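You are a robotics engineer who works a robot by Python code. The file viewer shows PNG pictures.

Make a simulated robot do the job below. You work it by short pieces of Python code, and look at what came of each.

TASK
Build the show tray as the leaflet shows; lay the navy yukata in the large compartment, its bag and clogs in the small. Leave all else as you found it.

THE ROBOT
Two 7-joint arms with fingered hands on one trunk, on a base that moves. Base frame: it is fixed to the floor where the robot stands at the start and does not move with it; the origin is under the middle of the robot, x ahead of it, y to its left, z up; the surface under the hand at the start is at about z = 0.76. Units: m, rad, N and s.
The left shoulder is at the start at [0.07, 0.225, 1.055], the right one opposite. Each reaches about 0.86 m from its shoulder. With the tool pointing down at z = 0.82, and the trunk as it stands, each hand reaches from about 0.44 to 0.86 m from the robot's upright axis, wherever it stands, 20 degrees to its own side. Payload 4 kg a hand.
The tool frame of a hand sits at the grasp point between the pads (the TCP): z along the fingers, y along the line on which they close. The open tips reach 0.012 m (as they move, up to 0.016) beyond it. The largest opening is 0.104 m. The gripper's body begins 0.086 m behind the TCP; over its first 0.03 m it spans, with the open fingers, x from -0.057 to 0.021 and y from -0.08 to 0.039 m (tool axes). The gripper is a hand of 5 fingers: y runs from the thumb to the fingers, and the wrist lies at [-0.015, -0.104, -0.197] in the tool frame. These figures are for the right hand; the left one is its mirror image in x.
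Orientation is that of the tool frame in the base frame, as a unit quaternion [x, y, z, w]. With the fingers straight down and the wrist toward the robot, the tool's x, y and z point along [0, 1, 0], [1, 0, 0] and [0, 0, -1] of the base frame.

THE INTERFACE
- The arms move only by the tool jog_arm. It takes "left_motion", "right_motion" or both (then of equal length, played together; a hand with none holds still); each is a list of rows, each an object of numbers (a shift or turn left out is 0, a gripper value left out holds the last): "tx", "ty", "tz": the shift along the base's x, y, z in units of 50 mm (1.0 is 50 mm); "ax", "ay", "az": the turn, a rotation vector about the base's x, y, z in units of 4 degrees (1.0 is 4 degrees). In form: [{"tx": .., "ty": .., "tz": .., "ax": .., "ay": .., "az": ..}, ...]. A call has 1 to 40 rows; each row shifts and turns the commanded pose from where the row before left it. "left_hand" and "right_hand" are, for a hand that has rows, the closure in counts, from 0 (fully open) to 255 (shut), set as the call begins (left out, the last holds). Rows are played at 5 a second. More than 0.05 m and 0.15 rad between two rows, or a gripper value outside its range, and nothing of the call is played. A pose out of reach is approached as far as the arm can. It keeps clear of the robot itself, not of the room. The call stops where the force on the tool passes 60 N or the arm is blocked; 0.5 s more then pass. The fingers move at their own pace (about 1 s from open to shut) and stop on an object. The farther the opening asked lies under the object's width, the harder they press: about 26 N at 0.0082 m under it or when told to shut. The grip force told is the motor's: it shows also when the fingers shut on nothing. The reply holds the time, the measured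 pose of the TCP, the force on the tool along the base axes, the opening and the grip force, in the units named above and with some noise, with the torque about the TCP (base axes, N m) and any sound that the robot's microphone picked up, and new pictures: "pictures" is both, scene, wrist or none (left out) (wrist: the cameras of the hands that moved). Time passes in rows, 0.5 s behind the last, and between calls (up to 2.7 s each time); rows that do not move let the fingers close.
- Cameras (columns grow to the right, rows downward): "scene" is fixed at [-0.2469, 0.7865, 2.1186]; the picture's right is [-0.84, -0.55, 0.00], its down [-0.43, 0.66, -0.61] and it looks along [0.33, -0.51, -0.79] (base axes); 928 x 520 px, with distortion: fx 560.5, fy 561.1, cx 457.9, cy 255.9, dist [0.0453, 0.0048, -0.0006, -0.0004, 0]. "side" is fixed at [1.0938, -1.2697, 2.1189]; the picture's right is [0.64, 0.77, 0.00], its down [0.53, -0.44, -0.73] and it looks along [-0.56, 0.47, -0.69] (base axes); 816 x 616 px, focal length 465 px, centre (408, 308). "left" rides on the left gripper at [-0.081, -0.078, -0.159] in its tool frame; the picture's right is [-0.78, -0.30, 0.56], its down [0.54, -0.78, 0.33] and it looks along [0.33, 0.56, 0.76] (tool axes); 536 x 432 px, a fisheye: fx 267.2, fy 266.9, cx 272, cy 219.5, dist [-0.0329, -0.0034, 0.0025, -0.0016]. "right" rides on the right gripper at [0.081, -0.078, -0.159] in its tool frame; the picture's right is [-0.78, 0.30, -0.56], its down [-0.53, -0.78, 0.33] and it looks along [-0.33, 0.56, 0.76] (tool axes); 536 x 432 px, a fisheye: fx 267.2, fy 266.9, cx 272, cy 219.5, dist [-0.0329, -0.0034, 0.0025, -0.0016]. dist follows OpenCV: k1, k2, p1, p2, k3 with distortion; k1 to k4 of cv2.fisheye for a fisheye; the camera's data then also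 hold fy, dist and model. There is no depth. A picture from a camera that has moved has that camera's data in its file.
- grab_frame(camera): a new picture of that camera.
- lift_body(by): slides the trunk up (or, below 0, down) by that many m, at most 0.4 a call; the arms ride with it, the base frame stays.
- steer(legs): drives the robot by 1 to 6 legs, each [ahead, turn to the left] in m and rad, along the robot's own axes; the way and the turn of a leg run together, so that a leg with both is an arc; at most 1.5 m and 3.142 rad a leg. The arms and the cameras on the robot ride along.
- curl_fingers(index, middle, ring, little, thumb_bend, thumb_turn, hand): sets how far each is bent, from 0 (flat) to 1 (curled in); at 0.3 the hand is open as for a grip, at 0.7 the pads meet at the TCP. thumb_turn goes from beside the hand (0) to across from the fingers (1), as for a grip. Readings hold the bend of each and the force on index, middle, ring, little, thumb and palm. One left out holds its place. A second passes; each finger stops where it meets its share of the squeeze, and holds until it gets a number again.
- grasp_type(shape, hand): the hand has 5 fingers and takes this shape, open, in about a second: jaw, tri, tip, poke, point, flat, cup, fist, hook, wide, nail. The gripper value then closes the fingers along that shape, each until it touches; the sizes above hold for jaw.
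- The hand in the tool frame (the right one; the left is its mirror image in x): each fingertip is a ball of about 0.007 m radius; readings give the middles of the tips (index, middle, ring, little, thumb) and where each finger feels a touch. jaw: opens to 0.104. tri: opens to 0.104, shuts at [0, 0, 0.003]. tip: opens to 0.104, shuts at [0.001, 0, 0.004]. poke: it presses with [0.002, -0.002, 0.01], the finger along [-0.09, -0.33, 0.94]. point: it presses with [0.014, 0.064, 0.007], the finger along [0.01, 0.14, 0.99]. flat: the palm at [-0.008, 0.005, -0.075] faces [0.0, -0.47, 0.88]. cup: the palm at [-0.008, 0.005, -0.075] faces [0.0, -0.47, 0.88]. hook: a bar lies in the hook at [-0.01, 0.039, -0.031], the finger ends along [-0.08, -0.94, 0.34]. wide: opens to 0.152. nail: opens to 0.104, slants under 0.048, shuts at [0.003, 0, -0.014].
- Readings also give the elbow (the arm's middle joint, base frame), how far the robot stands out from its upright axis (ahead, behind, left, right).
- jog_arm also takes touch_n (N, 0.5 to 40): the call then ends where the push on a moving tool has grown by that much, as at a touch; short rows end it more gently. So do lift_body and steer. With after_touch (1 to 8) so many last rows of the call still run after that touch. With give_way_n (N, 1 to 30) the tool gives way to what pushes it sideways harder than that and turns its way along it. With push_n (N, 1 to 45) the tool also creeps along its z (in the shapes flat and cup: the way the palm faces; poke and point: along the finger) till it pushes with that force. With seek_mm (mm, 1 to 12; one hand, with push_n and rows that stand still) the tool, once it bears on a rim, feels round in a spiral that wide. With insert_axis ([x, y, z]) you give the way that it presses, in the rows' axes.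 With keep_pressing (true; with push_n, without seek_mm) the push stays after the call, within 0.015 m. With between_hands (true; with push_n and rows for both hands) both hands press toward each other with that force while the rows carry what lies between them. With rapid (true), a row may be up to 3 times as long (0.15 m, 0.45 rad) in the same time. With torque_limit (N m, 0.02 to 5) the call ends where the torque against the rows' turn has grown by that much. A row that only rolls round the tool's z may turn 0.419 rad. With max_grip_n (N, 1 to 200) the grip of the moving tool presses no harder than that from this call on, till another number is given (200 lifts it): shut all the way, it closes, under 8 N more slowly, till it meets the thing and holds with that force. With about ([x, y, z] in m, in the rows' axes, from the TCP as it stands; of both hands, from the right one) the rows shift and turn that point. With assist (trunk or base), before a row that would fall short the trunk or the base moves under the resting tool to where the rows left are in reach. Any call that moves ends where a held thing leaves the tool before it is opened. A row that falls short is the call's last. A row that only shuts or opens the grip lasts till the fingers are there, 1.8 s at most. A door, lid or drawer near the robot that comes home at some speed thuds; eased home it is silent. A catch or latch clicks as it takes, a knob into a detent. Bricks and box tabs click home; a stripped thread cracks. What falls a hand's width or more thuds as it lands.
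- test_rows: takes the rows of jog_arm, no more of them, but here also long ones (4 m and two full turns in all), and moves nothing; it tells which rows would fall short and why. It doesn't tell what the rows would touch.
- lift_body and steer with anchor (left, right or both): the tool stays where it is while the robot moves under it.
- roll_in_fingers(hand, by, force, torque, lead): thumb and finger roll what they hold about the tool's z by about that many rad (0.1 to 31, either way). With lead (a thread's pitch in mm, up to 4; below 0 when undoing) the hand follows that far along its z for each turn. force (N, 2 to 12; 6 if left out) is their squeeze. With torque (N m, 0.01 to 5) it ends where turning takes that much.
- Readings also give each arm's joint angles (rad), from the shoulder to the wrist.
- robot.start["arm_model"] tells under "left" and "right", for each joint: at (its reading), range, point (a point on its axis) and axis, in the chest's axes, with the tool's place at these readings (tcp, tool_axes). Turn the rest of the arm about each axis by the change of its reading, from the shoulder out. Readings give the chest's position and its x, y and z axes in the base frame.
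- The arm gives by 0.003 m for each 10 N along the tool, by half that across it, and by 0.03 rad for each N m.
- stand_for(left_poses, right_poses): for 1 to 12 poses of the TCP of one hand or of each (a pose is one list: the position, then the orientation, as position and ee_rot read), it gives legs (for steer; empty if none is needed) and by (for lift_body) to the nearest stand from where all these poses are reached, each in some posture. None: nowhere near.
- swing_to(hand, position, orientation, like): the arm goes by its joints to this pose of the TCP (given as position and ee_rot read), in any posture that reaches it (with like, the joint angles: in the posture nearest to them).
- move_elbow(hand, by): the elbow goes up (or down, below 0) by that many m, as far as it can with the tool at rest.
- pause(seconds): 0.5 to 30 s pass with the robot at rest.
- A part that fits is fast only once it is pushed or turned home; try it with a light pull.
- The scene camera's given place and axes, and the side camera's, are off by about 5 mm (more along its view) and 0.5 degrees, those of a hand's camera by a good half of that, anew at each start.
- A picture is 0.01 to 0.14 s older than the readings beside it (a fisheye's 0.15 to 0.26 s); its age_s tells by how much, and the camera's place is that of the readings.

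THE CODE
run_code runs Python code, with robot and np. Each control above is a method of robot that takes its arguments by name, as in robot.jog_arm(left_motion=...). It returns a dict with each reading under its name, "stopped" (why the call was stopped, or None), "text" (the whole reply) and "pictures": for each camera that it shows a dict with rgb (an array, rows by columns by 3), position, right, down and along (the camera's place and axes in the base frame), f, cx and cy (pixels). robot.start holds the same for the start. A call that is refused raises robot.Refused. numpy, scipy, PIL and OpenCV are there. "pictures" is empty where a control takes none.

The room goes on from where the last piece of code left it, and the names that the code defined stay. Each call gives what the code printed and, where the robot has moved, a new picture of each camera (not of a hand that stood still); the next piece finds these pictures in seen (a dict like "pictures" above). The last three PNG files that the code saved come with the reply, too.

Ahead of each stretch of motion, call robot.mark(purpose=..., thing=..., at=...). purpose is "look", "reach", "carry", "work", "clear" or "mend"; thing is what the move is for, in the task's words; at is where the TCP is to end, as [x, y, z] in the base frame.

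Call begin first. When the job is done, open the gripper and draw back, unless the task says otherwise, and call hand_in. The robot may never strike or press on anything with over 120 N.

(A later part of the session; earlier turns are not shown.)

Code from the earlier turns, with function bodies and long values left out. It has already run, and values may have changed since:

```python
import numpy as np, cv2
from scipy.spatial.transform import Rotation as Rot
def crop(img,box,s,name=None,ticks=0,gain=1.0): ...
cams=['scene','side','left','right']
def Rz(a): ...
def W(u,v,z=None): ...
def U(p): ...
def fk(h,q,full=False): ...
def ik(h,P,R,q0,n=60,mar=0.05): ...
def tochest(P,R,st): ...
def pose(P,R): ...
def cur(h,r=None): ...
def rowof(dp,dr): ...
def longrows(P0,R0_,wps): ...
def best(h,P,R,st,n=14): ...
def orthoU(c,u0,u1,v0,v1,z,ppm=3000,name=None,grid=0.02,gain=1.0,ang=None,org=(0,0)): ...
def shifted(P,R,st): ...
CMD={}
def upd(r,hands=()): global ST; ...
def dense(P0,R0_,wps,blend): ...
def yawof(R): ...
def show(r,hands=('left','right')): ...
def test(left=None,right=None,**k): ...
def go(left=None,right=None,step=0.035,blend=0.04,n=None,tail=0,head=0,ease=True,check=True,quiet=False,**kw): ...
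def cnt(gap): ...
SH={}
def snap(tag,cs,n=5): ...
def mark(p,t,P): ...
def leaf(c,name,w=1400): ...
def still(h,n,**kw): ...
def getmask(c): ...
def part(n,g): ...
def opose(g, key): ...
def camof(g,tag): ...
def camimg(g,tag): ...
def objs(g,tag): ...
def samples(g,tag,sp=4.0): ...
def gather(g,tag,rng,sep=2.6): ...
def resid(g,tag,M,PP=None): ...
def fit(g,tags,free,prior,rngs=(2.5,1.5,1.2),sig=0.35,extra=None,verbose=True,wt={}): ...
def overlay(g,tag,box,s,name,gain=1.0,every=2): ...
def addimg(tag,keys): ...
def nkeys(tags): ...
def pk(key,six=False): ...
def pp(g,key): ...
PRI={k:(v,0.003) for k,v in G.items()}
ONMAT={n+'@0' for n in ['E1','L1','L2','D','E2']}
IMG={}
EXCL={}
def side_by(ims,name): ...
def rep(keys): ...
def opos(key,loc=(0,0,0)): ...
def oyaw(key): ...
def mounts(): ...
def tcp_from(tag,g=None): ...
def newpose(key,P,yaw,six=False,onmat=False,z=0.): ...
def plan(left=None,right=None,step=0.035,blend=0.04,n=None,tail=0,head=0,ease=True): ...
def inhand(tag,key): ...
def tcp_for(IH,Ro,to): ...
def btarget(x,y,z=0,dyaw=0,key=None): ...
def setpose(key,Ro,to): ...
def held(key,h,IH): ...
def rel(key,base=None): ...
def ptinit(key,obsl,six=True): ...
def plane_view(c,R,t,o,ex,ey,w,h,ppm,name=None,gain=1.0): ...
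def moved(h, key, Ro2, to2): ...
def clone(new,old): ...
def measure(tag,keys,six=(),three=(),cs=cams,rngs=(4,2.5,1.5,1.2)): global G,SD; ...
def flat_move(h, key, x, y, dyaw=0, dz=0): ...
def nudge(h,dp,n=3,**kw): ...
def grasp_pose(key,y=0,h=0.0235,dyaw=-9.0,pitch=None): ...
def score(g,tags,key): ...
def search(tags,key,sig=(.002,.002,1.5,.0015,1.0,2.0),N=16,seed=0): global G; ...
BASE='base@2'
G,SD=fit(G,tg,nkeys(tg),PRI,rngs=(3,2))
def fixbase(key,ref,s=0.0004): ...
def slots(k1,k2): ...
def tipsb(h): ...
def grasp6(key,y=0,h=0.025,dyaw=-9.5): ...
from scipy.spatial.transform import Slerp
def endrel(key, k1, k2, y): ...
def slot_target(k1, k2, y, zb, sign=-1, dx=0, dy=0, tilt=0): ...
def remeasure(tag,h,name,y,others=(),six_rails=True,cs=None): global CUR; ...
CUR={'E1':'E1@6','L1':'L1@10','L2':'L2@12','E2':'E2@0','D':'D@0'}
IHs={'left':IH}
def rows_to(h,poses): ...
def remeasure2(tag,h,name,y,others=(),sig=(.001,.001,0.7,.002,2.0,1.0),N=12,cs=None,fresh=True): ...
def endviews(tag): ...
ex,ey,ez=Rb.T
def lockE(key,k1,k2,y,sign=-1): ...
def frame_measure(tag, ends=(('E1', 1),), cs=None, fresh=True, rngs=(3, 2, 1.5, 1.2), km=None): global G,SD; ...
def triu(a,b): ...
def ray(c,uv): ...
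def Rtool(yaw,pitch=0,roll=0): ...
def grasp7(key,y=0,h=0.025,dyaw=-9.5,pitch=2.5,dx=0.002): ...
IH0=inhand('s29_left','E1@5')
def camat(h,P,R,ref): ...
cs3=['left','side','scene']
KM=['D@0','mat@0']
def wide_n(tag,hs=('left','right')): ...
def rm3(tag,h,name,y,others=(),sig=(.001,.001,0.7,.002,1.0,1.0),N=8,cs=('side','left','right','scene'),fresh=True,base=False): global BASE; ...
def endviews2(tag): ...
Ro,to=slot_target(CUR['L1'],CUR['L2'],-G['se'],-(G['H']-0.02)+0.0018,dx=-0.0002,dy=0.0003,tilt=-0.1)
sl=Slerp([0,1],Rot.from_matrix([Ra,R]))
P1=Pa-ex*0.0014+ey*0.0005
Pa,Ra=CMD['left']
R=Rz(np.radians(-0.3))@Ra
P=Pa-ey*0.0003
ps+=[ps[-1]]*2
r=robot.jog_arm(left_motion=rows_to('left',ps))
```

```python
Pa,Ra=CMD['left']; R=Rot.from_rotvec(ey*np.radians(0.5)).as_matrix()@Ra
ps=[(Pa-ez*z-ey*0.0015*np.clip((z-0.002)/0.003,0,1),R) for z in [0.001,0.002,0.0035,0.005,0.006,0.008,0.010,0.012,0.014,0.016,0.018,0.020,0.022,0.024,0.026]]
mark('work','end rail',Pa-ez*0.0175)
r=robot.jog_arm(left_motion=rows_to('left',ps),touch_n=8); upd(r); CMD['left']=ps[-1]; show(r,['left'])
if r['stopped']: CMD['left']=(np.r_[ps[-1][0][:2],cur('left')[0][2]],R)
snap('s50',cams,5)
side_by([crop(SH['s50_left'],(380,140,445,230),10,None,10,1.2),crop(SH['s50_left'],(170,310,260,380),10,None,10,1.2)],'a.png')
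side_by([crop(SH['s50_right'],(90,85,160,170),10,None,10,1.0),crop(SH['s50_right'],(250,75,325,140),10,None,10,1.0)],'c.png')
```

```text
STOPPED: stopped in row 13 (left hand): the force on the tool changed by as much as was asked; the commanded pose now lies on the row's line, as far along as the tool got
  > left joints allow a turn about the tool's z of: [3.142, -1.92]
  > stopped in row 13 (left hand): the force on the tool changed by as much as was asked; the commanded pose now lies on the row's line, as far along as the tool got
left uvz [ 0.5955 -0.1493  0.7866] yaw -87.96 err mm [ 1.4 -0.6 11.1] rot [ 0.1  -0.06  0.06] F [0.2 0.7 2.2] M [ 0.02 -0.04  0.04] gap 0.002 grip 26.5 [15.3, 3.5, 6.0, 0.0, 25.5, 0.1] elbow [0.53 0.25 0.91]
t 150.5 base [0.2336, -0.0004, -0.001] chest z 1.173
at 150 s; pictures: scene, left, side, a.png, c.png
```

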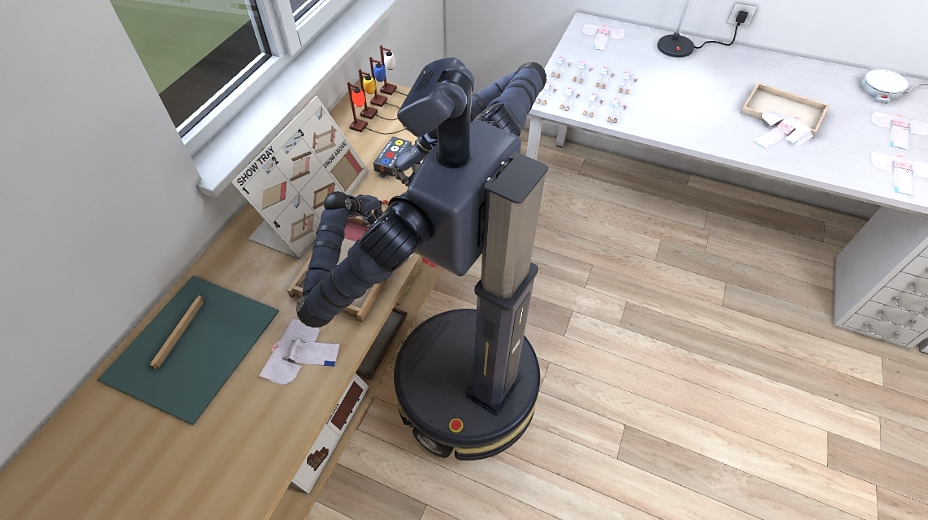

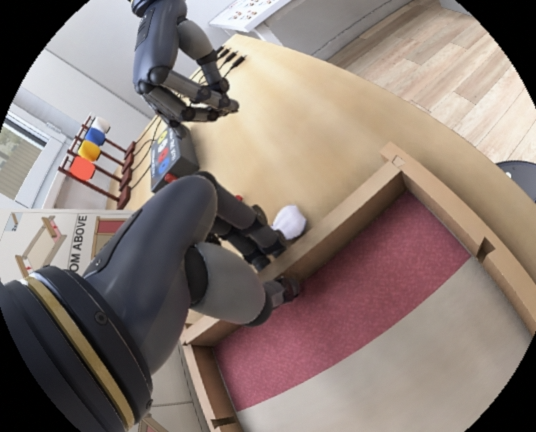

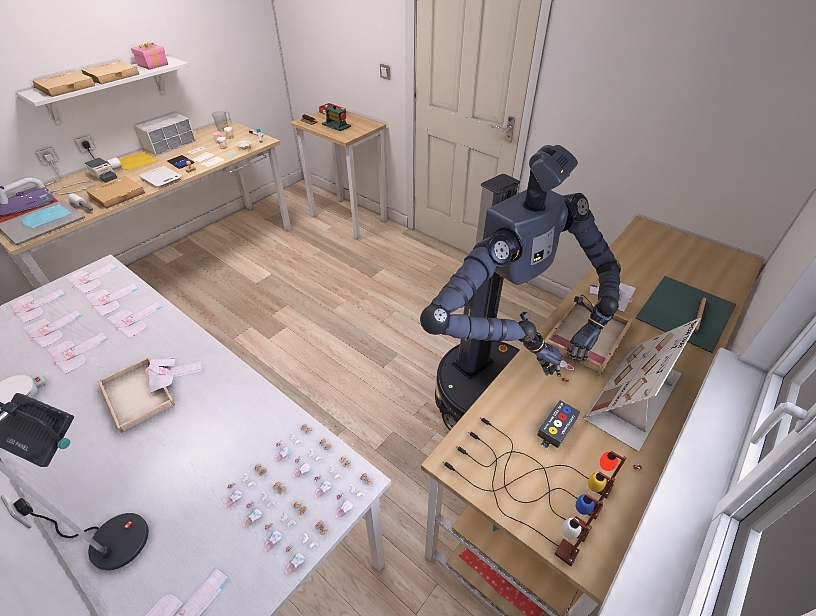

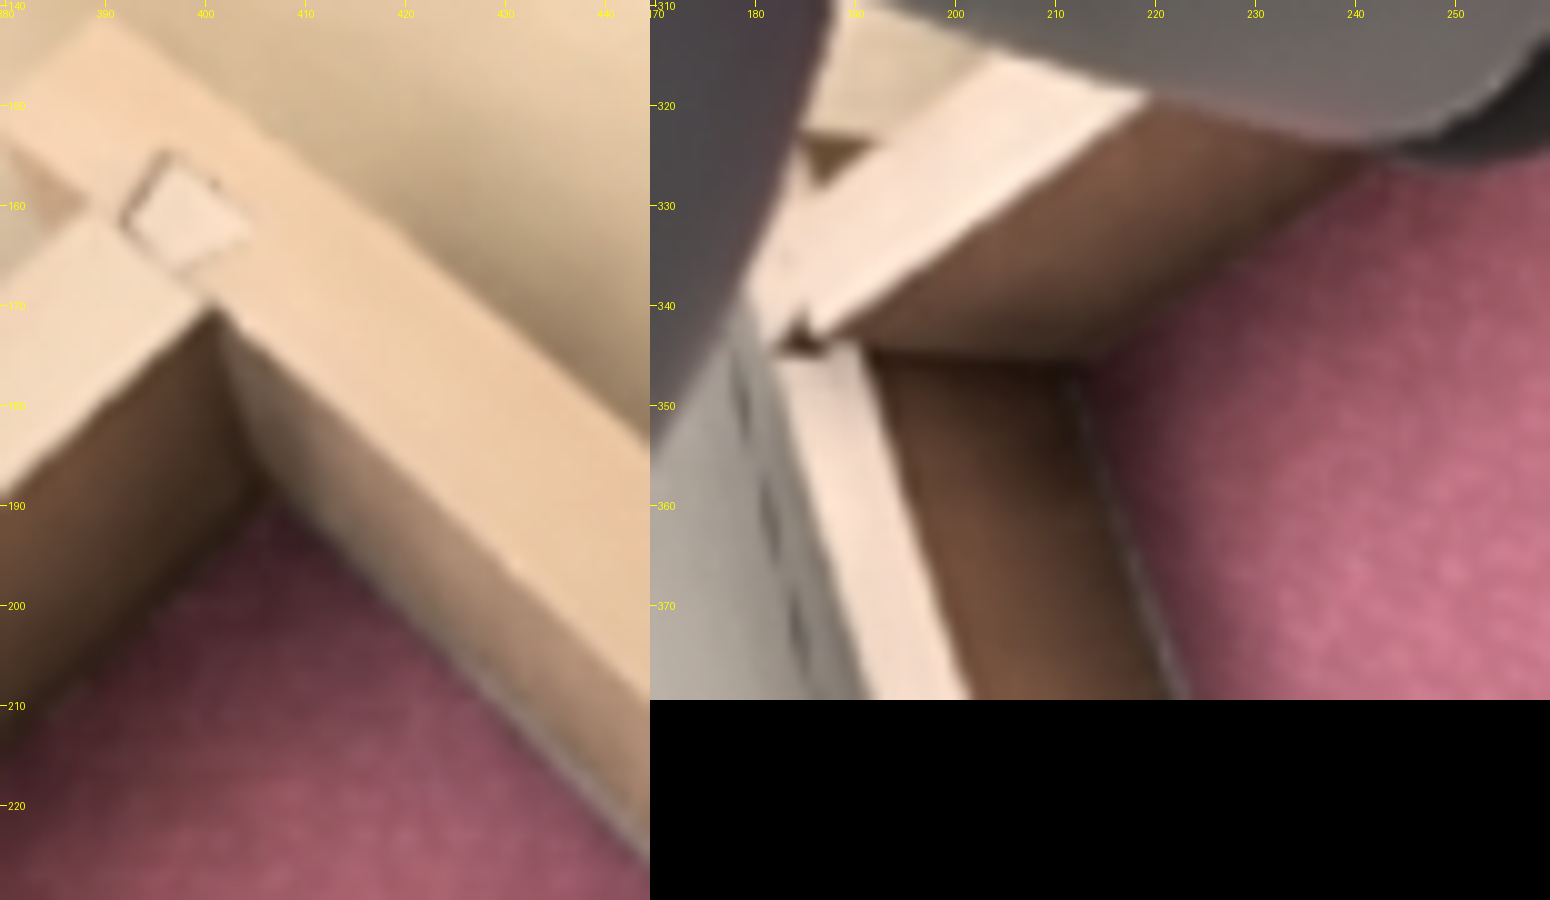

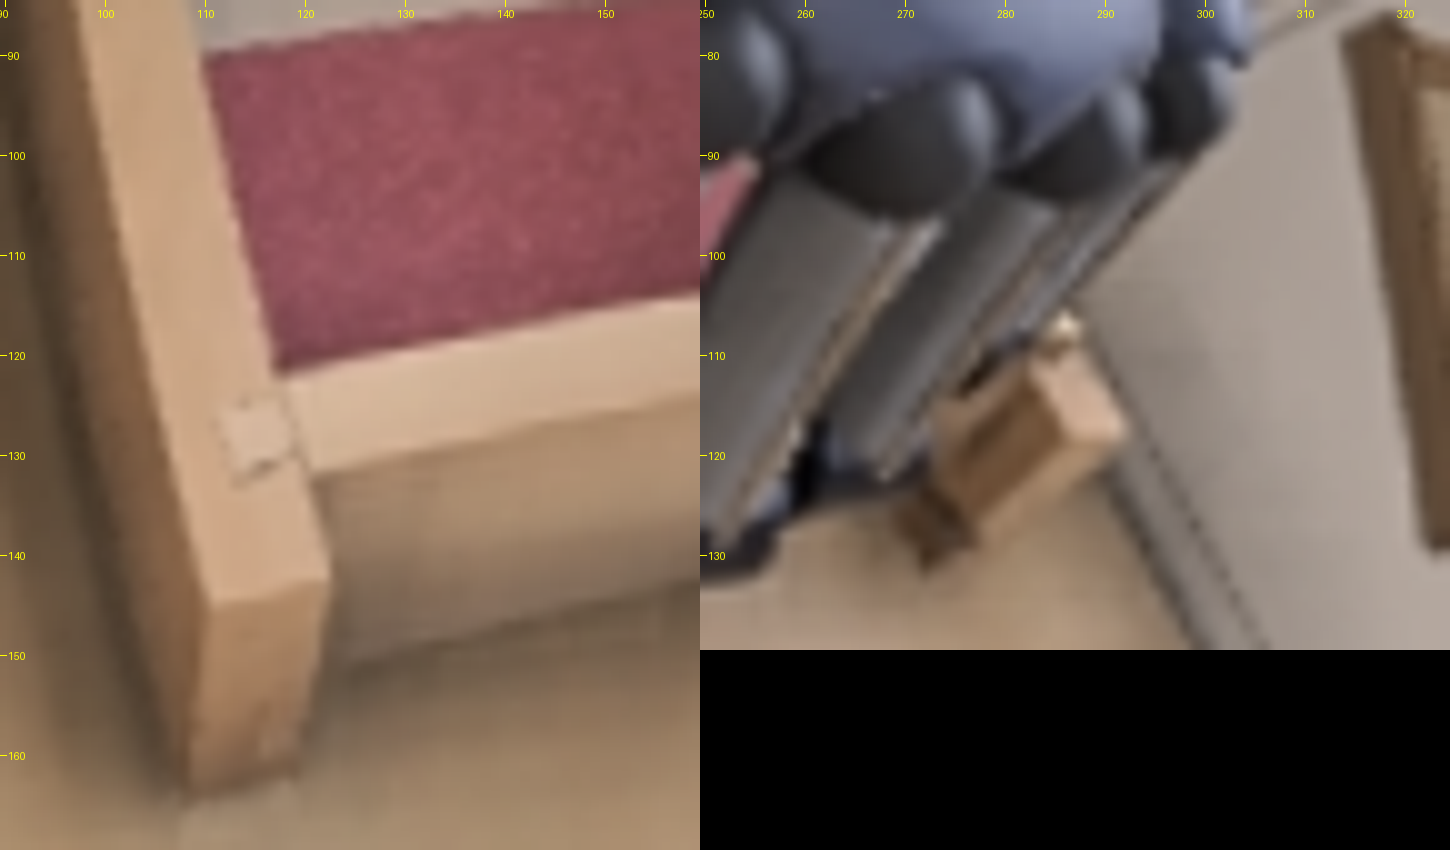

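```python
Pa,Ra=CMD['left']; R=Rot.from_rotvec(ey*np.radians(1.0)).as_matrix()@Ra
ps=[(Pa-ez*0.002,R)]+[(Pa-ez*0.002,R)]*7
r=robot.jog_arm(left_motion=rows_to('left',ps),push_n=20); upd(r); CMD['left']=(cur('left')[0],R); show(r,['left'])
snap('s51',cams,5)
side_by([crop(SH['s51_left'],(380,140,445,230),10,None,10,1.2),crop(SH['s51_left'],(170,310,260,380),10,None,10,1.2)],'a.png')
side_by([crop(SH['s51_right'],(90,85,160,170),10,None,10,1.0),crop(SH['s51_right'],(250,75,325,140),10,None,10,1.0)],'c.png')
```

```text
> left joints allow a turn about the tool's z of: [3.142, -1.92]
left uvz [ 0.5982 -0.149   0.7813] yaw -87.59 err mm [0. 0. 0.] rot [ 0.25 -0.37  0.38] F [ 3.7  2.6 17.8] M [0.27 0.03 0.05] gap 0.0023 grip 26.0 [21.6, 5.3, 3.2, 0.1, 42.8, 0.0] elbow [0.53 0.25 0.92]
t 152.2 base [0.2336, -0.0004, -0.001] chest z 1.1747
at 152 s; pictures: scene, left, side, a.png, c.png
```

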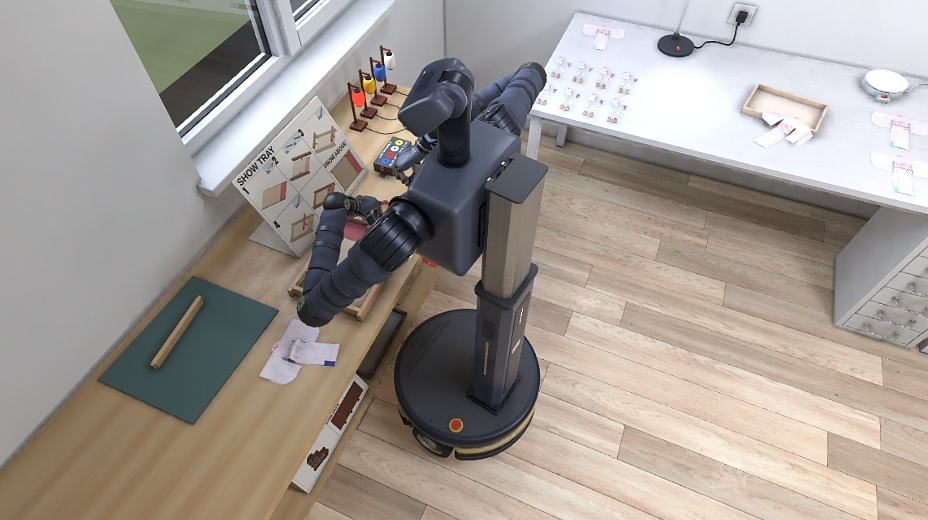

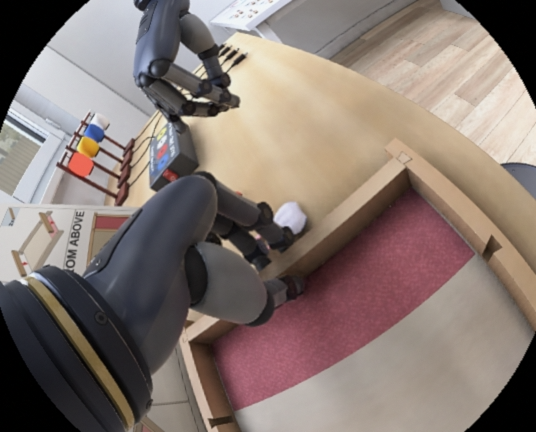

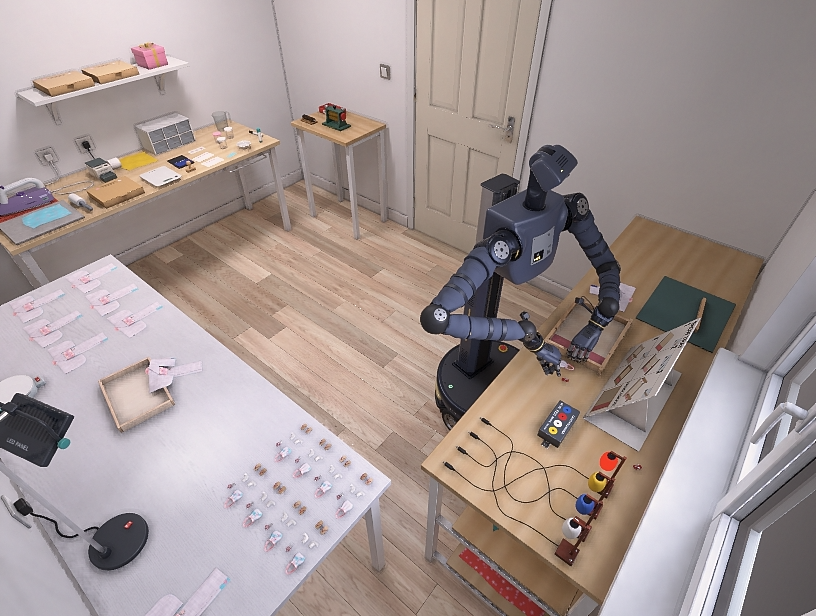

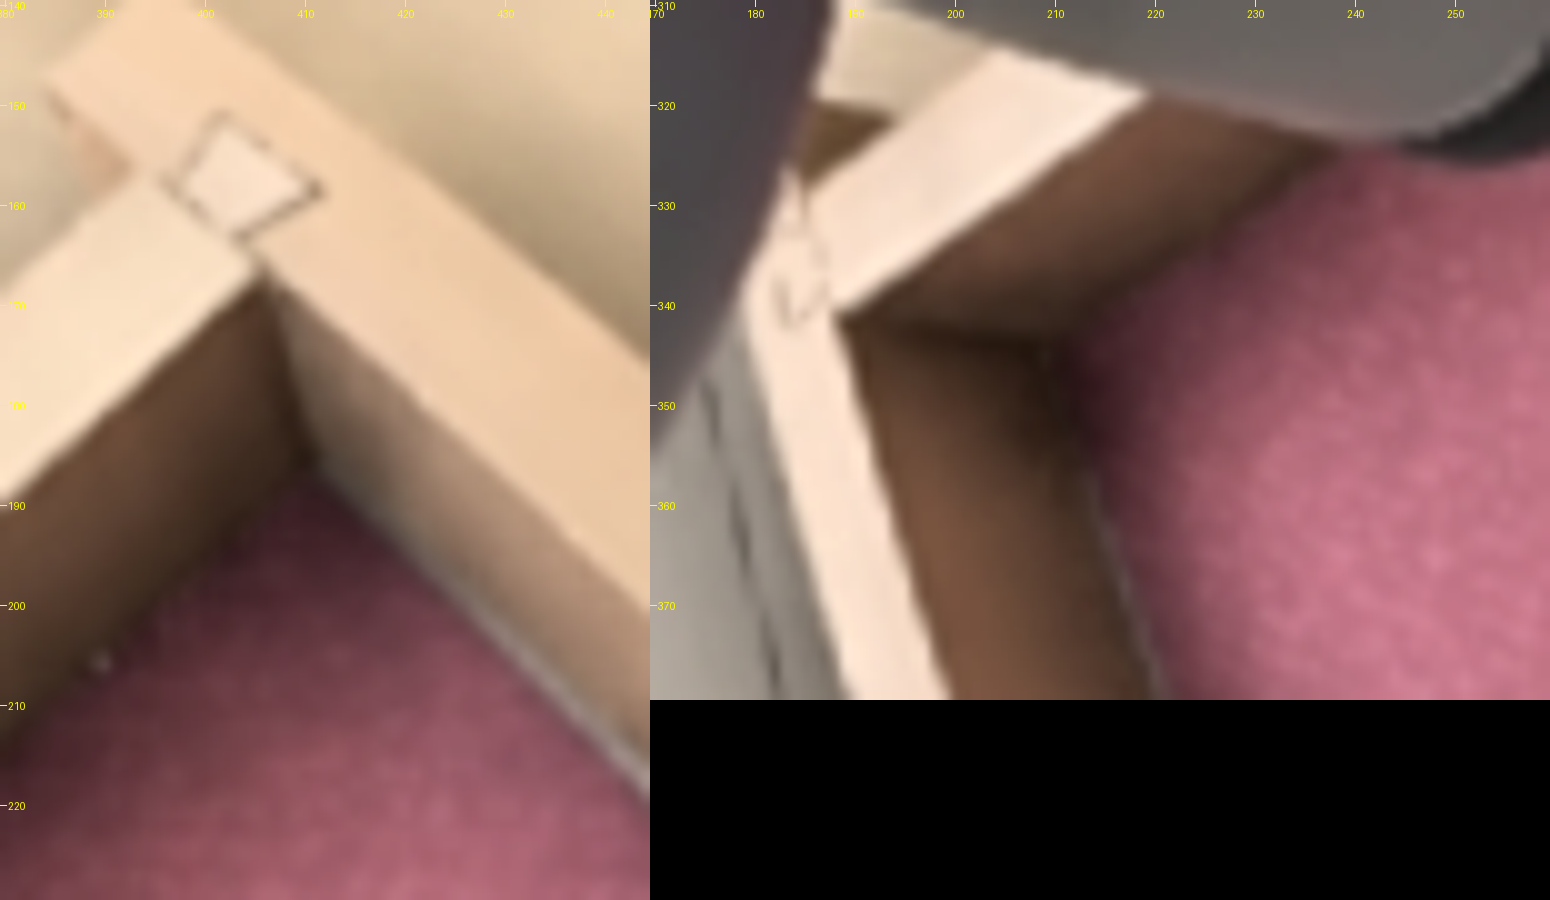

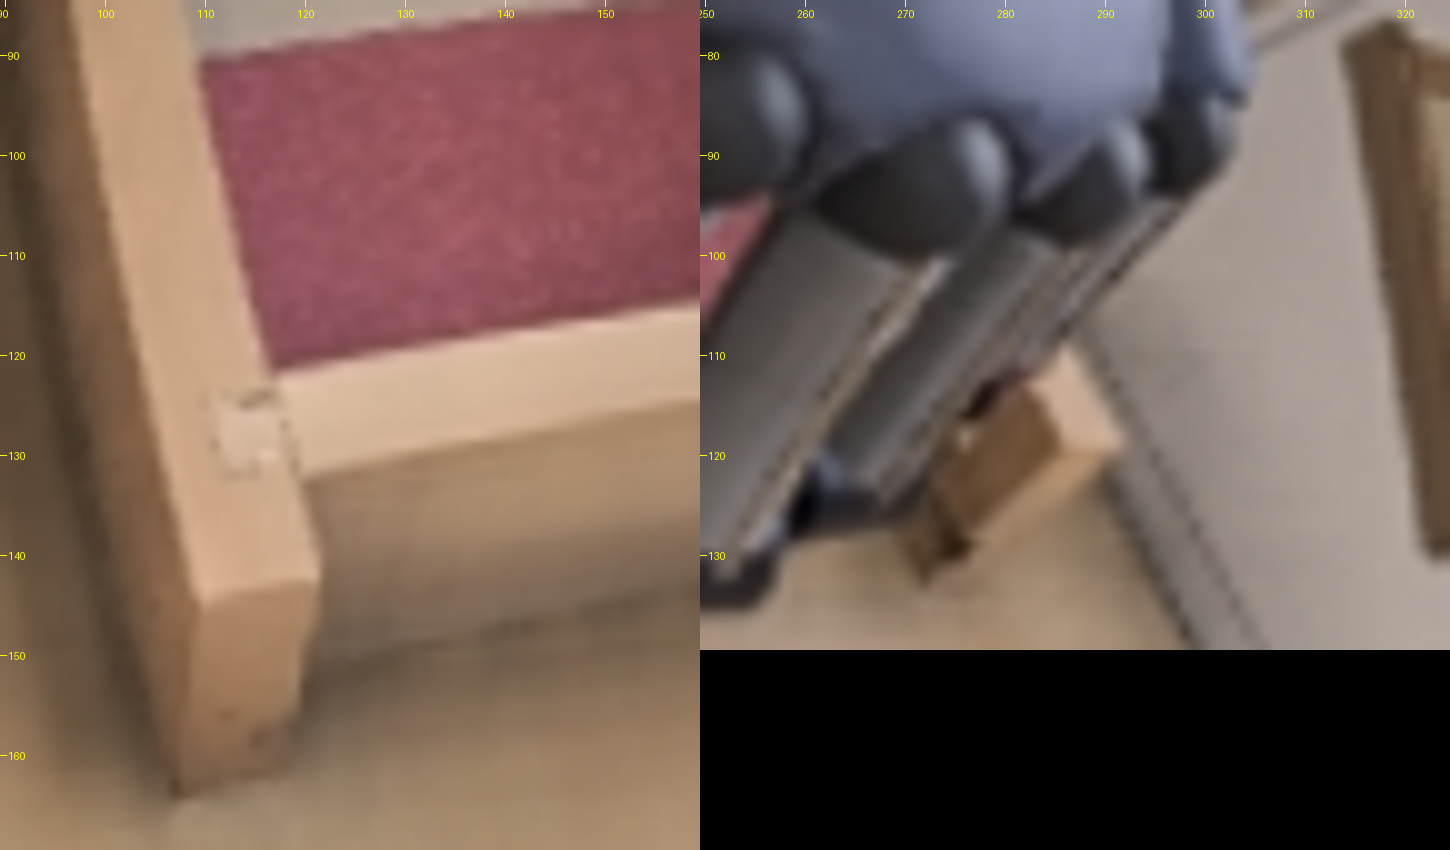

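```python
Pa,Ra=CMD['left']; tz=Ra[:,2]
mark('clear','end rail',Pa+ez*0.06)
ps=[(Pa-tz*0.005,Ra),(Pa-tz*0.0095,Ra)]
r=robot.jog_arm(left_motion=rows_to('left',ps)); upd(r); show(r,['left'])
CMD['left']=(np.r_[cur('left')[0][:2],cur('left')[0][2]-max(0,r['left_wrist_force'][2])*0.0006],Ra)
Pa,Ra=CMD['left']
gD=grasp7('D@0',0.001,h=0.016,pitch=2.5,dx=0.002)
sl=Slerp([0,1],Rot.from_matrix([Ra,gD[1]]))
hv=gD[0]+ez*0.028
way=[(Pa+ez*0.05,Ra),(W(0.62,0.10,0.86),sl(0.25).as_matrix()),(W(0.80,0.34,0.855),sl(0.9).as_matrix()),(hv+ez*0.02,gD[1]),(hv,gD[1])]
t=test(left=way+[gD]); print(t)
if 'every row' in t:
    mark('reach','divider',gD[0])
    r=go(left=way,head=2,tail=2,step=0.04,blend=0.06,left_hand=cnt(0.028))
    snap('s52',cams,5)
    for c in cams: addimg('s52_'+c,KM)
    wide_n('s52'); measure('s52',KM,cs=cs3,rngs=(5,3,2,1.5))
    Pv,Rv=tcp_from('s52_left'); print(U(Pv),U(gD[0]),U(CMD['left'][0]))
    overlay(G,'s52_left',(170,120,450,400),3.5,'a.png'); crop(SH['s52_right'],(60,0,330,240),4,'b.png',20)
```

```text
> left joints allow a turn about the tool's z of: [3.142, -1.92]
left uvz [ 0.5965 -0.1471  0.7834] yaw -87.69 err mm [-1.7  1.9  2.1] rot [ 0.41 -0.05  0.25] F [ 0.8 -1.3  0.8] M [ 0.04 -0.05  0.06] gap 0.0023 grip 25.9 [20.2, 5.3, 3.5, 0.1, 27.7, 0.0] elbow [0.53 0.25 0.92]
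t 152.9 base [0.2335, -0.0004, -0.001] chest z 1.173
every row is in reach
  > left joints allow a turn about the tool's z of: [0.873, -2.094]
left uvz [0.9055 0.3991 0.8081] yaw 7.95 err mm [-0.2  0.6 -1.1] rot [-0.54  0.39 -0.  ] F [-0.1 -0.7 -0.1] M [-0.02 -0.02 -0.02] gap 0.0273 grip 0.1 [0.1, 0.0, 0.0, 0.0, 0.0, 0.0] elbow [0.49 0.43 1.03]
t 159.7 base [0.2336, -0.0004, -0.001] chest z 1.1732
{'s52_left': (254, 0.06), 's52_side': (30, 0.21), 's52_scene': (90, 0.11)}
n [-1.7, 1.6, -1.2, 2.7, -0.0, 2.2]
[0.9041 0.4005 0.8085] [0.9056 0.3986 0.7812] [0.9056 0.3986 0.8092]
at 160 s; pictures: scene, left, side, a.png, b.png
```

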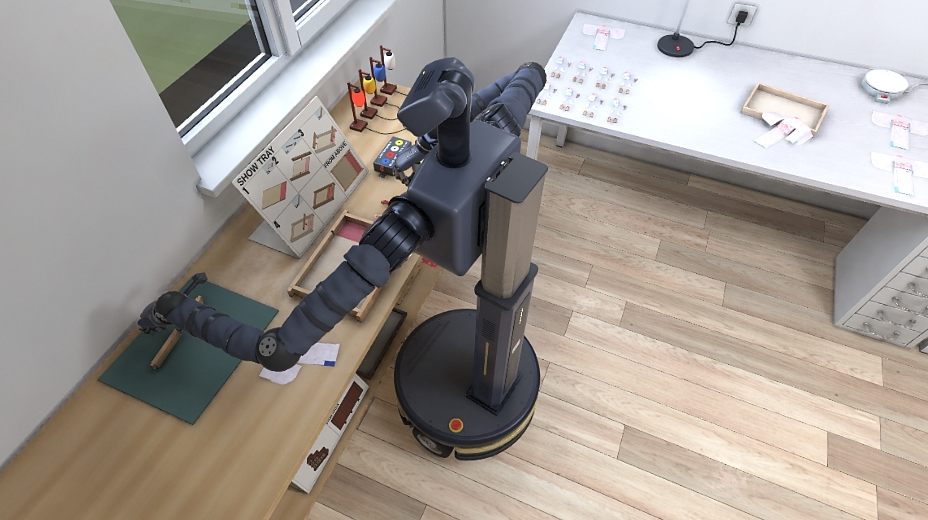

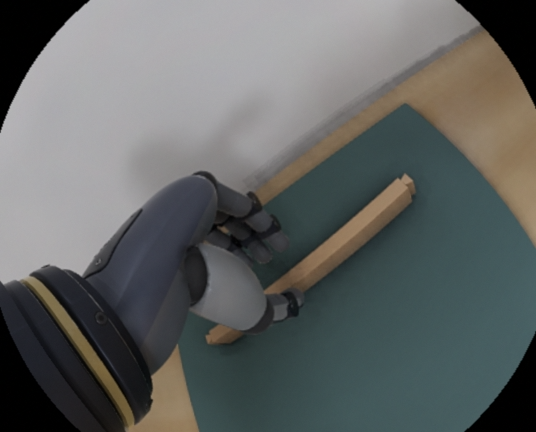

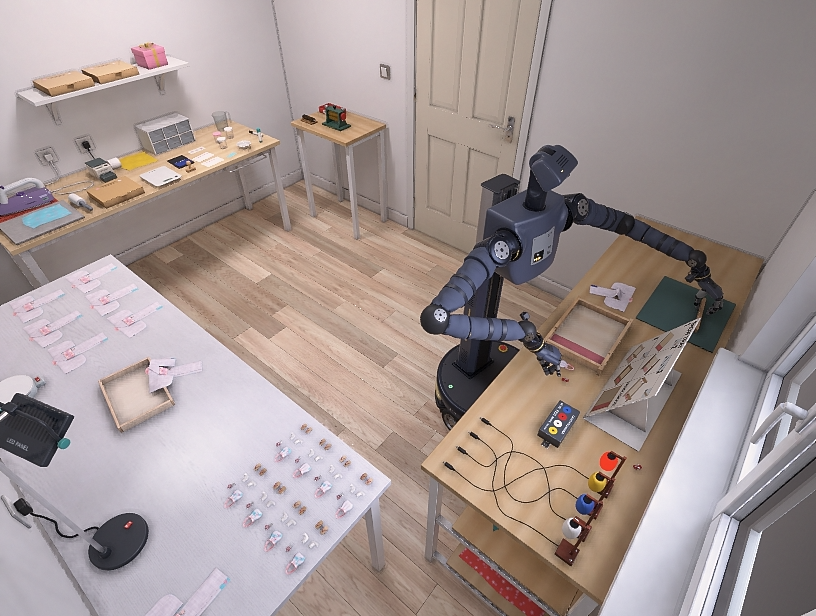

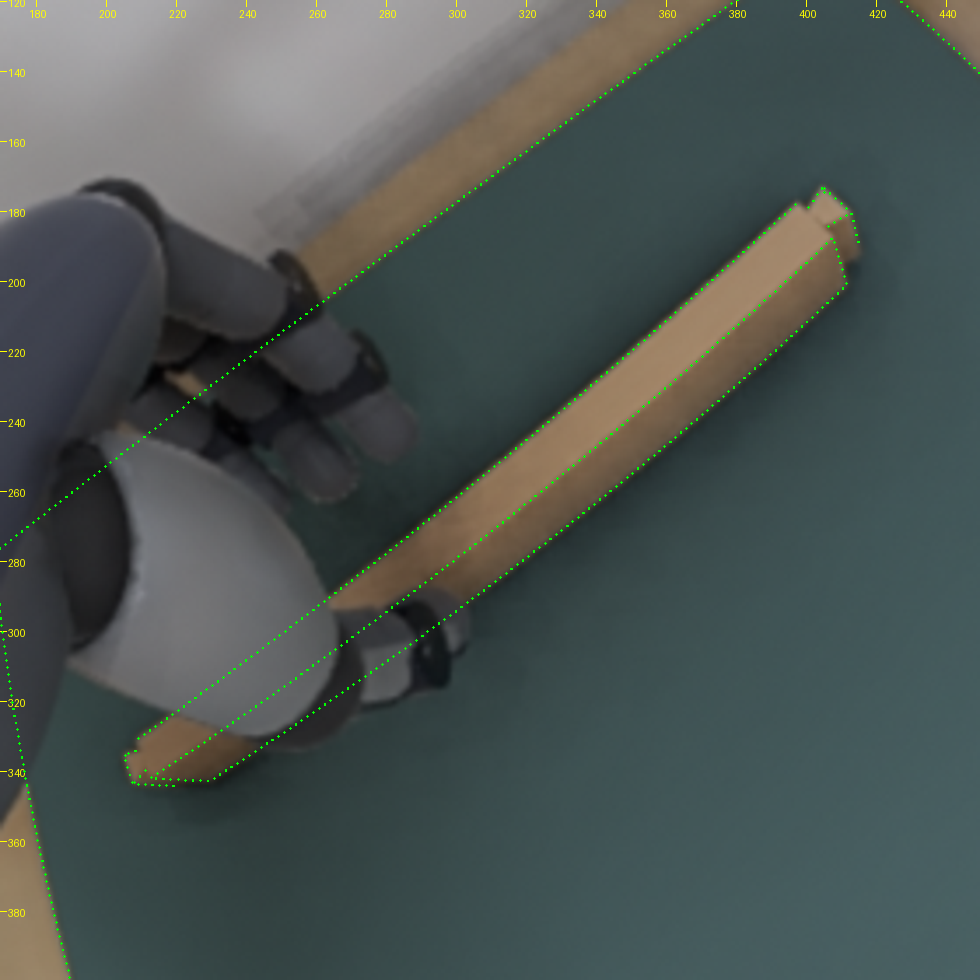

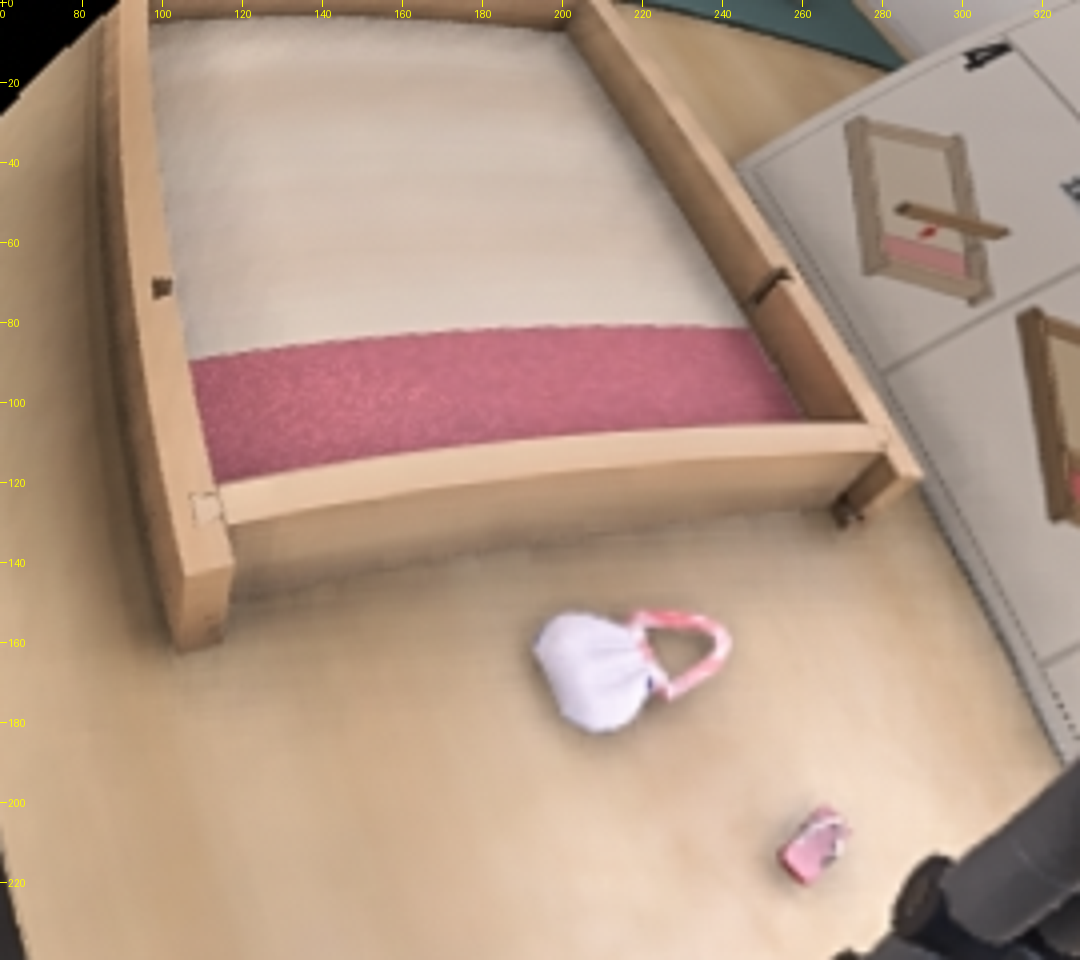

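```python
Pc=CMD['left'][0]+(gD[0]-Pv)
r=go(left=[(Pc,gD[1])],n=3,tail=1,check=False)
r=still('left',4,left_hand=255)
snap('s53',cams,5)
clone('D@1','D@0')
for a,v in(('z',0.),('rx',0.),('ry',0.)): G.setdefault('D@1.'+a,v)
ONMAT.discard('D@1') if hasattr(ONMAT,'discard') else ONMAT.remove('D@1')
KM=['mat@0']
for c in cs3: addimg('s53_'+c,KM)
wide_n('s53',['left'])
measure('s53',KM,cs=cs3,rngs=(4,2,1.5))
for c in cs3: IMG['s53_'+c]=KM+['D@1']
IHD=(IH0[0]+np.array([0,0,-0.009]),IH0[1]); Pv,Rv=tcp_from('s53_left'); setpose('D@1',Rv@IHD[1],Pv+Rv@IHD[0])
search(['s53_'+c for c in cs3],'D@1',sig=(.002,.002,3,.0015,1.0,2.0),N=16)
measure('s53',KM+['D@1'],six=['D@1'],cs=cs3,rngs=(2,1.5,1.2))
print(pp(G,'D@1')); IH=inhand('s53_left','D@1'); print(IH[0]*1000,np.degrees(Rot.from_matrix(IH[1]@IH0[1].T).as_rotvec()))
overlay(G,'s53_left',(170,130,440,370),4,'a.png')
```

```text
> left joints allow a turn about the tool's z of: [0.873, -2.094]
left uvz [0.9065 0.3972 0.7814] yaw 7.95 err mm [-0.7  0.6 -0.5] rot [-0.47  0.3  -0.  ] F [-0.5 -0.2  0. ] M [ 0.02 -0.01 -0.01] gap 0.0273 grip 0.0 [0.0, 0.0, 0.1, 0.0, 0.0, 0.1] elbow [0.49 0.42 1.02]
t 161.0 base [0.2336, -0.0004, -0.001] chest z 1.1732
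  > left joints allow a turn about the tool's z of: [0.873, -2.094]
left uvz [0.9066 0.3973 0.7809] yaw 8.11 err mm [-0.6  0.7 -1. ] rot [-0.48  0.3   0.16] F [ 0.1 -1.  -0.8] M [0.   0.01 0.03] gap 0.0031 grip 25.8 [16.4, 6.2, 4.4, 0.0, 26.8, 0.0] elbow [0.49 0.42 1.02]
t 162.6 base [0.2336, -0.0004, -0.001] chest z 1.1732
{'s53_left': (108, 0.06), 's53_side': (20, 0.27), 's53_scene': (62, 0.14)}
n [-0.9, 0.5, -0.3, 0.2, 0.4, -1.3]
scores [164, 163, 163, 162, 162, 162, 162, 162, 161, 143, 127, 100, 37, 28, 27, 25]
{'s53_left': (259, 0.05), 's53_side': (25, 0.31), 's53_scene': (85, 0.16)}
n [-0.6, 0.7, -0.4, -0.2, 1.6, -1.0]
D@1 u 0.9054 v 0.3948 yaw 15.39 z 0.0063 rx 0.10 ry 0.14
[-2.8789 -0.608  16.1073] [-0.2284 -0.3115  1.997 ]
at 163 s; pictures: scene, left, side, a.png
```

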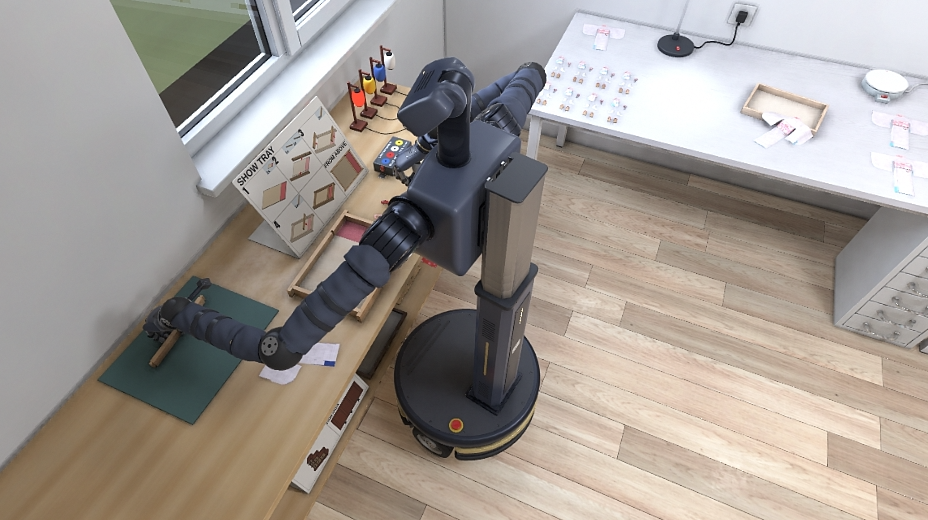

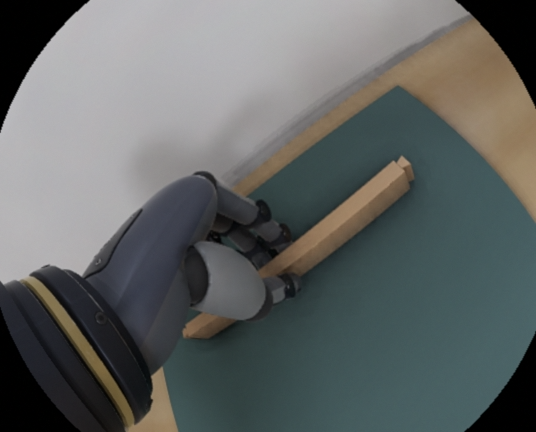

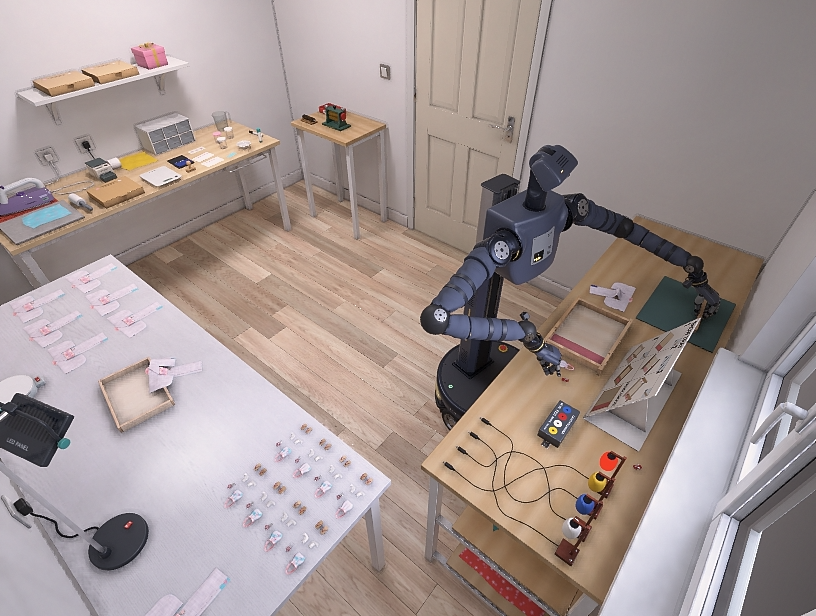

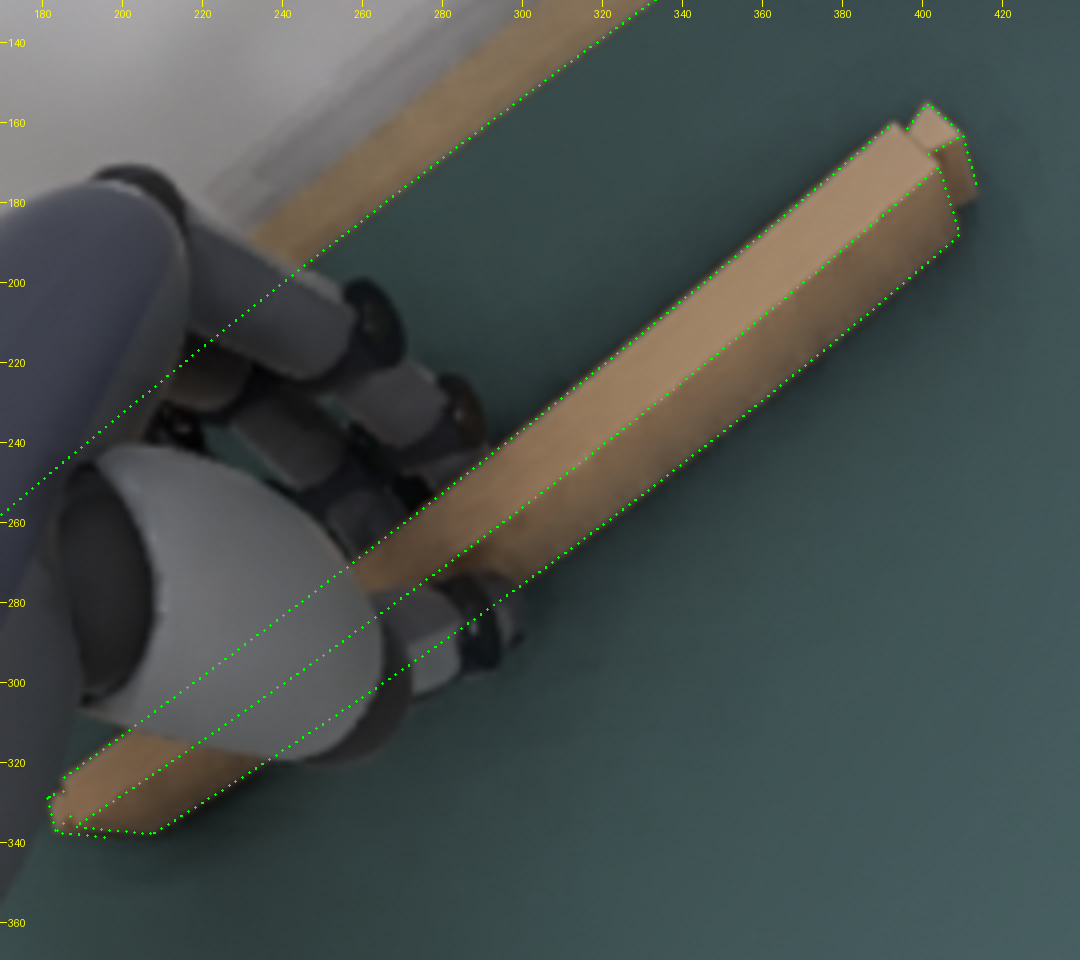

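```python
IHs['left']=IH; CUR['D']='D@1'
def tray_fit(tag,cs,ends=(('E1',1),('E2',-1)),rngs=(4,3,2,1.5,1.2),other=(),six=(),excl=None,verbose=True):
    global G,SD,BASE,ex,ey,ez
    ys={1:G['se'],-1:-G['se'],0:G['sd']}
    nb='base@'+tag
    if nb!=BASE: clone(nb,BASE)
    BASE=nb
    for nme in ['L1','L2']+[e for e,_ in ends]:
        k='%s@%s'%(nme,tag)
        if k!=CUR[nme]: clone(k,CUR[nme])
        CUR[nme]=k
    for e,s in ends:
        R,t=slot_target(CUR['L1'],CUR['L2'],ys[s],-(G['Hd'] if e=='D' else G['H'])); setpose(CUR[e],R,t)
    parts=[CUR['L2'],CUR['L1']]+[CUR[e] for e,_ in ends]
    ks=list(KM)+[BASE]+parts+list(other); tg=[tag+'_'+c for c in cs]
    for t in tg:
        if t not in IMG: addimg(t,ks)
        IMG[t]=ks
    wide_n(tag,[c for c in cs if c in('left','right')])
    def extra(g):
        out=[]; R1,t1=opose(g,CUR['L1']); R2,t2=opose(g,CUR['L2']); Rb,tb=opose(g,BASE); bx,by,_=Rb.T
        for e,s in ends:
            Re,te=opose(g,CUR[e]); H=g['Hd'] if e=='D' else g['H']
            a=t1+R1@np.array([-g['th']/2,ys[s],g['H']]); b=t2+R2@np.array([g['th']/2,ys[s],g['H']])
            ea=te+Re@np.array([0,g['Le']/2,H]); eb=te+Re@np.array([0,-g['Le']/2,H])
            out+=[((ea+eb-a-b)@bx)/2/0.0002,((ea-a)@by)/0.0002,((eb-b)@by)/0.0002]
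        out+=[(((t1+t2)/2-tb)@bx+0.0008)/0.0002,((t1+t2)/2-tb)@by/0.0006,((g[CUR['L1']+'.a']+g[CUR['L2']+'.a'])/2-g[BASE+'.a'])/0.002]
        for k in(CUR['L1'],CUR['L2']): out+=[g[k+'.rx']/0.001,(g[k+'.z']-0.0007)/0.0003]
        return np.array(out)
    fr=nkeys(tg)+pk(BASE)+[a for k in parts+list(six) for a in pk(k,True)]
    EXCL[tag+'_side']=[(650,312,699,345)]
    if excl: EXCL.update({tag+'_'+c:EXCL.get(tag+'_'+c,[])+b for c,b in excl.items()})
    G,SD=fit(G,tg,fr,{k:v for k,v in PRI.items() if not k.startswith('base@')},rngs=rngs,extra=extra)
    ex,ey,ez=btarget(0,0)[0].T
    if verbose:
        print('n',[round(float(G[k])*1000,1) for k in nkeys(tg)]); print(pp(G,BASE))
        for k in parts: rel(k)
        slots(CUR['L1'],CUR['L2'])
tray_fit('s53',['right','side','scene'],excl={'scene':[(335,225,430,330),(305,270,345,330)]})
overlay(G,'s53_right',(60,0,330,200),4,'a.png'); overlay(G,'s53_side',(535,285,645,385),8,'b.png')
```

```text
{'s53_right': (384, 0.09), 's53_side': (80, 0.09), 's53_scene': (130, 0.08)}
n [0.4, 0.5, -0.9, -0.0, 1.4, 0.1]
base@s53 u 0.5893 v 0.0073 yaw 11.15
L2@s53 rel. base mm [-112.03    0.12    0.64] rot deg [-0.01 -0.53 -0.11]
L1@s53 rel. base mm [110.43   0.08   0.63] rot deg [0.01 0.77 0.02]
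E1@s53 rel. base mm [  0.49 153.31  -2.09] rot deg [  4.42   1.48 -89.9 ]
E2@s53 rel. base mm [  -0.96 -150.49    0.6 ] rot deg [  0.41   0.67 -90.01]
right back [ 104.92 -150.93   34.22] front [-106.63 -150.9    34.24] span 211.55 dy -0.03
div back [104.9  -71.84  34.23] front [-106.48  -71.81   34.23] span 211.37 dy -0.03
left back [104.84 151.09  34.26] front [-106.05  151.12   34.21] span 210.89 dy -0.03
at 163 s; pictures: a.png, b.png
```

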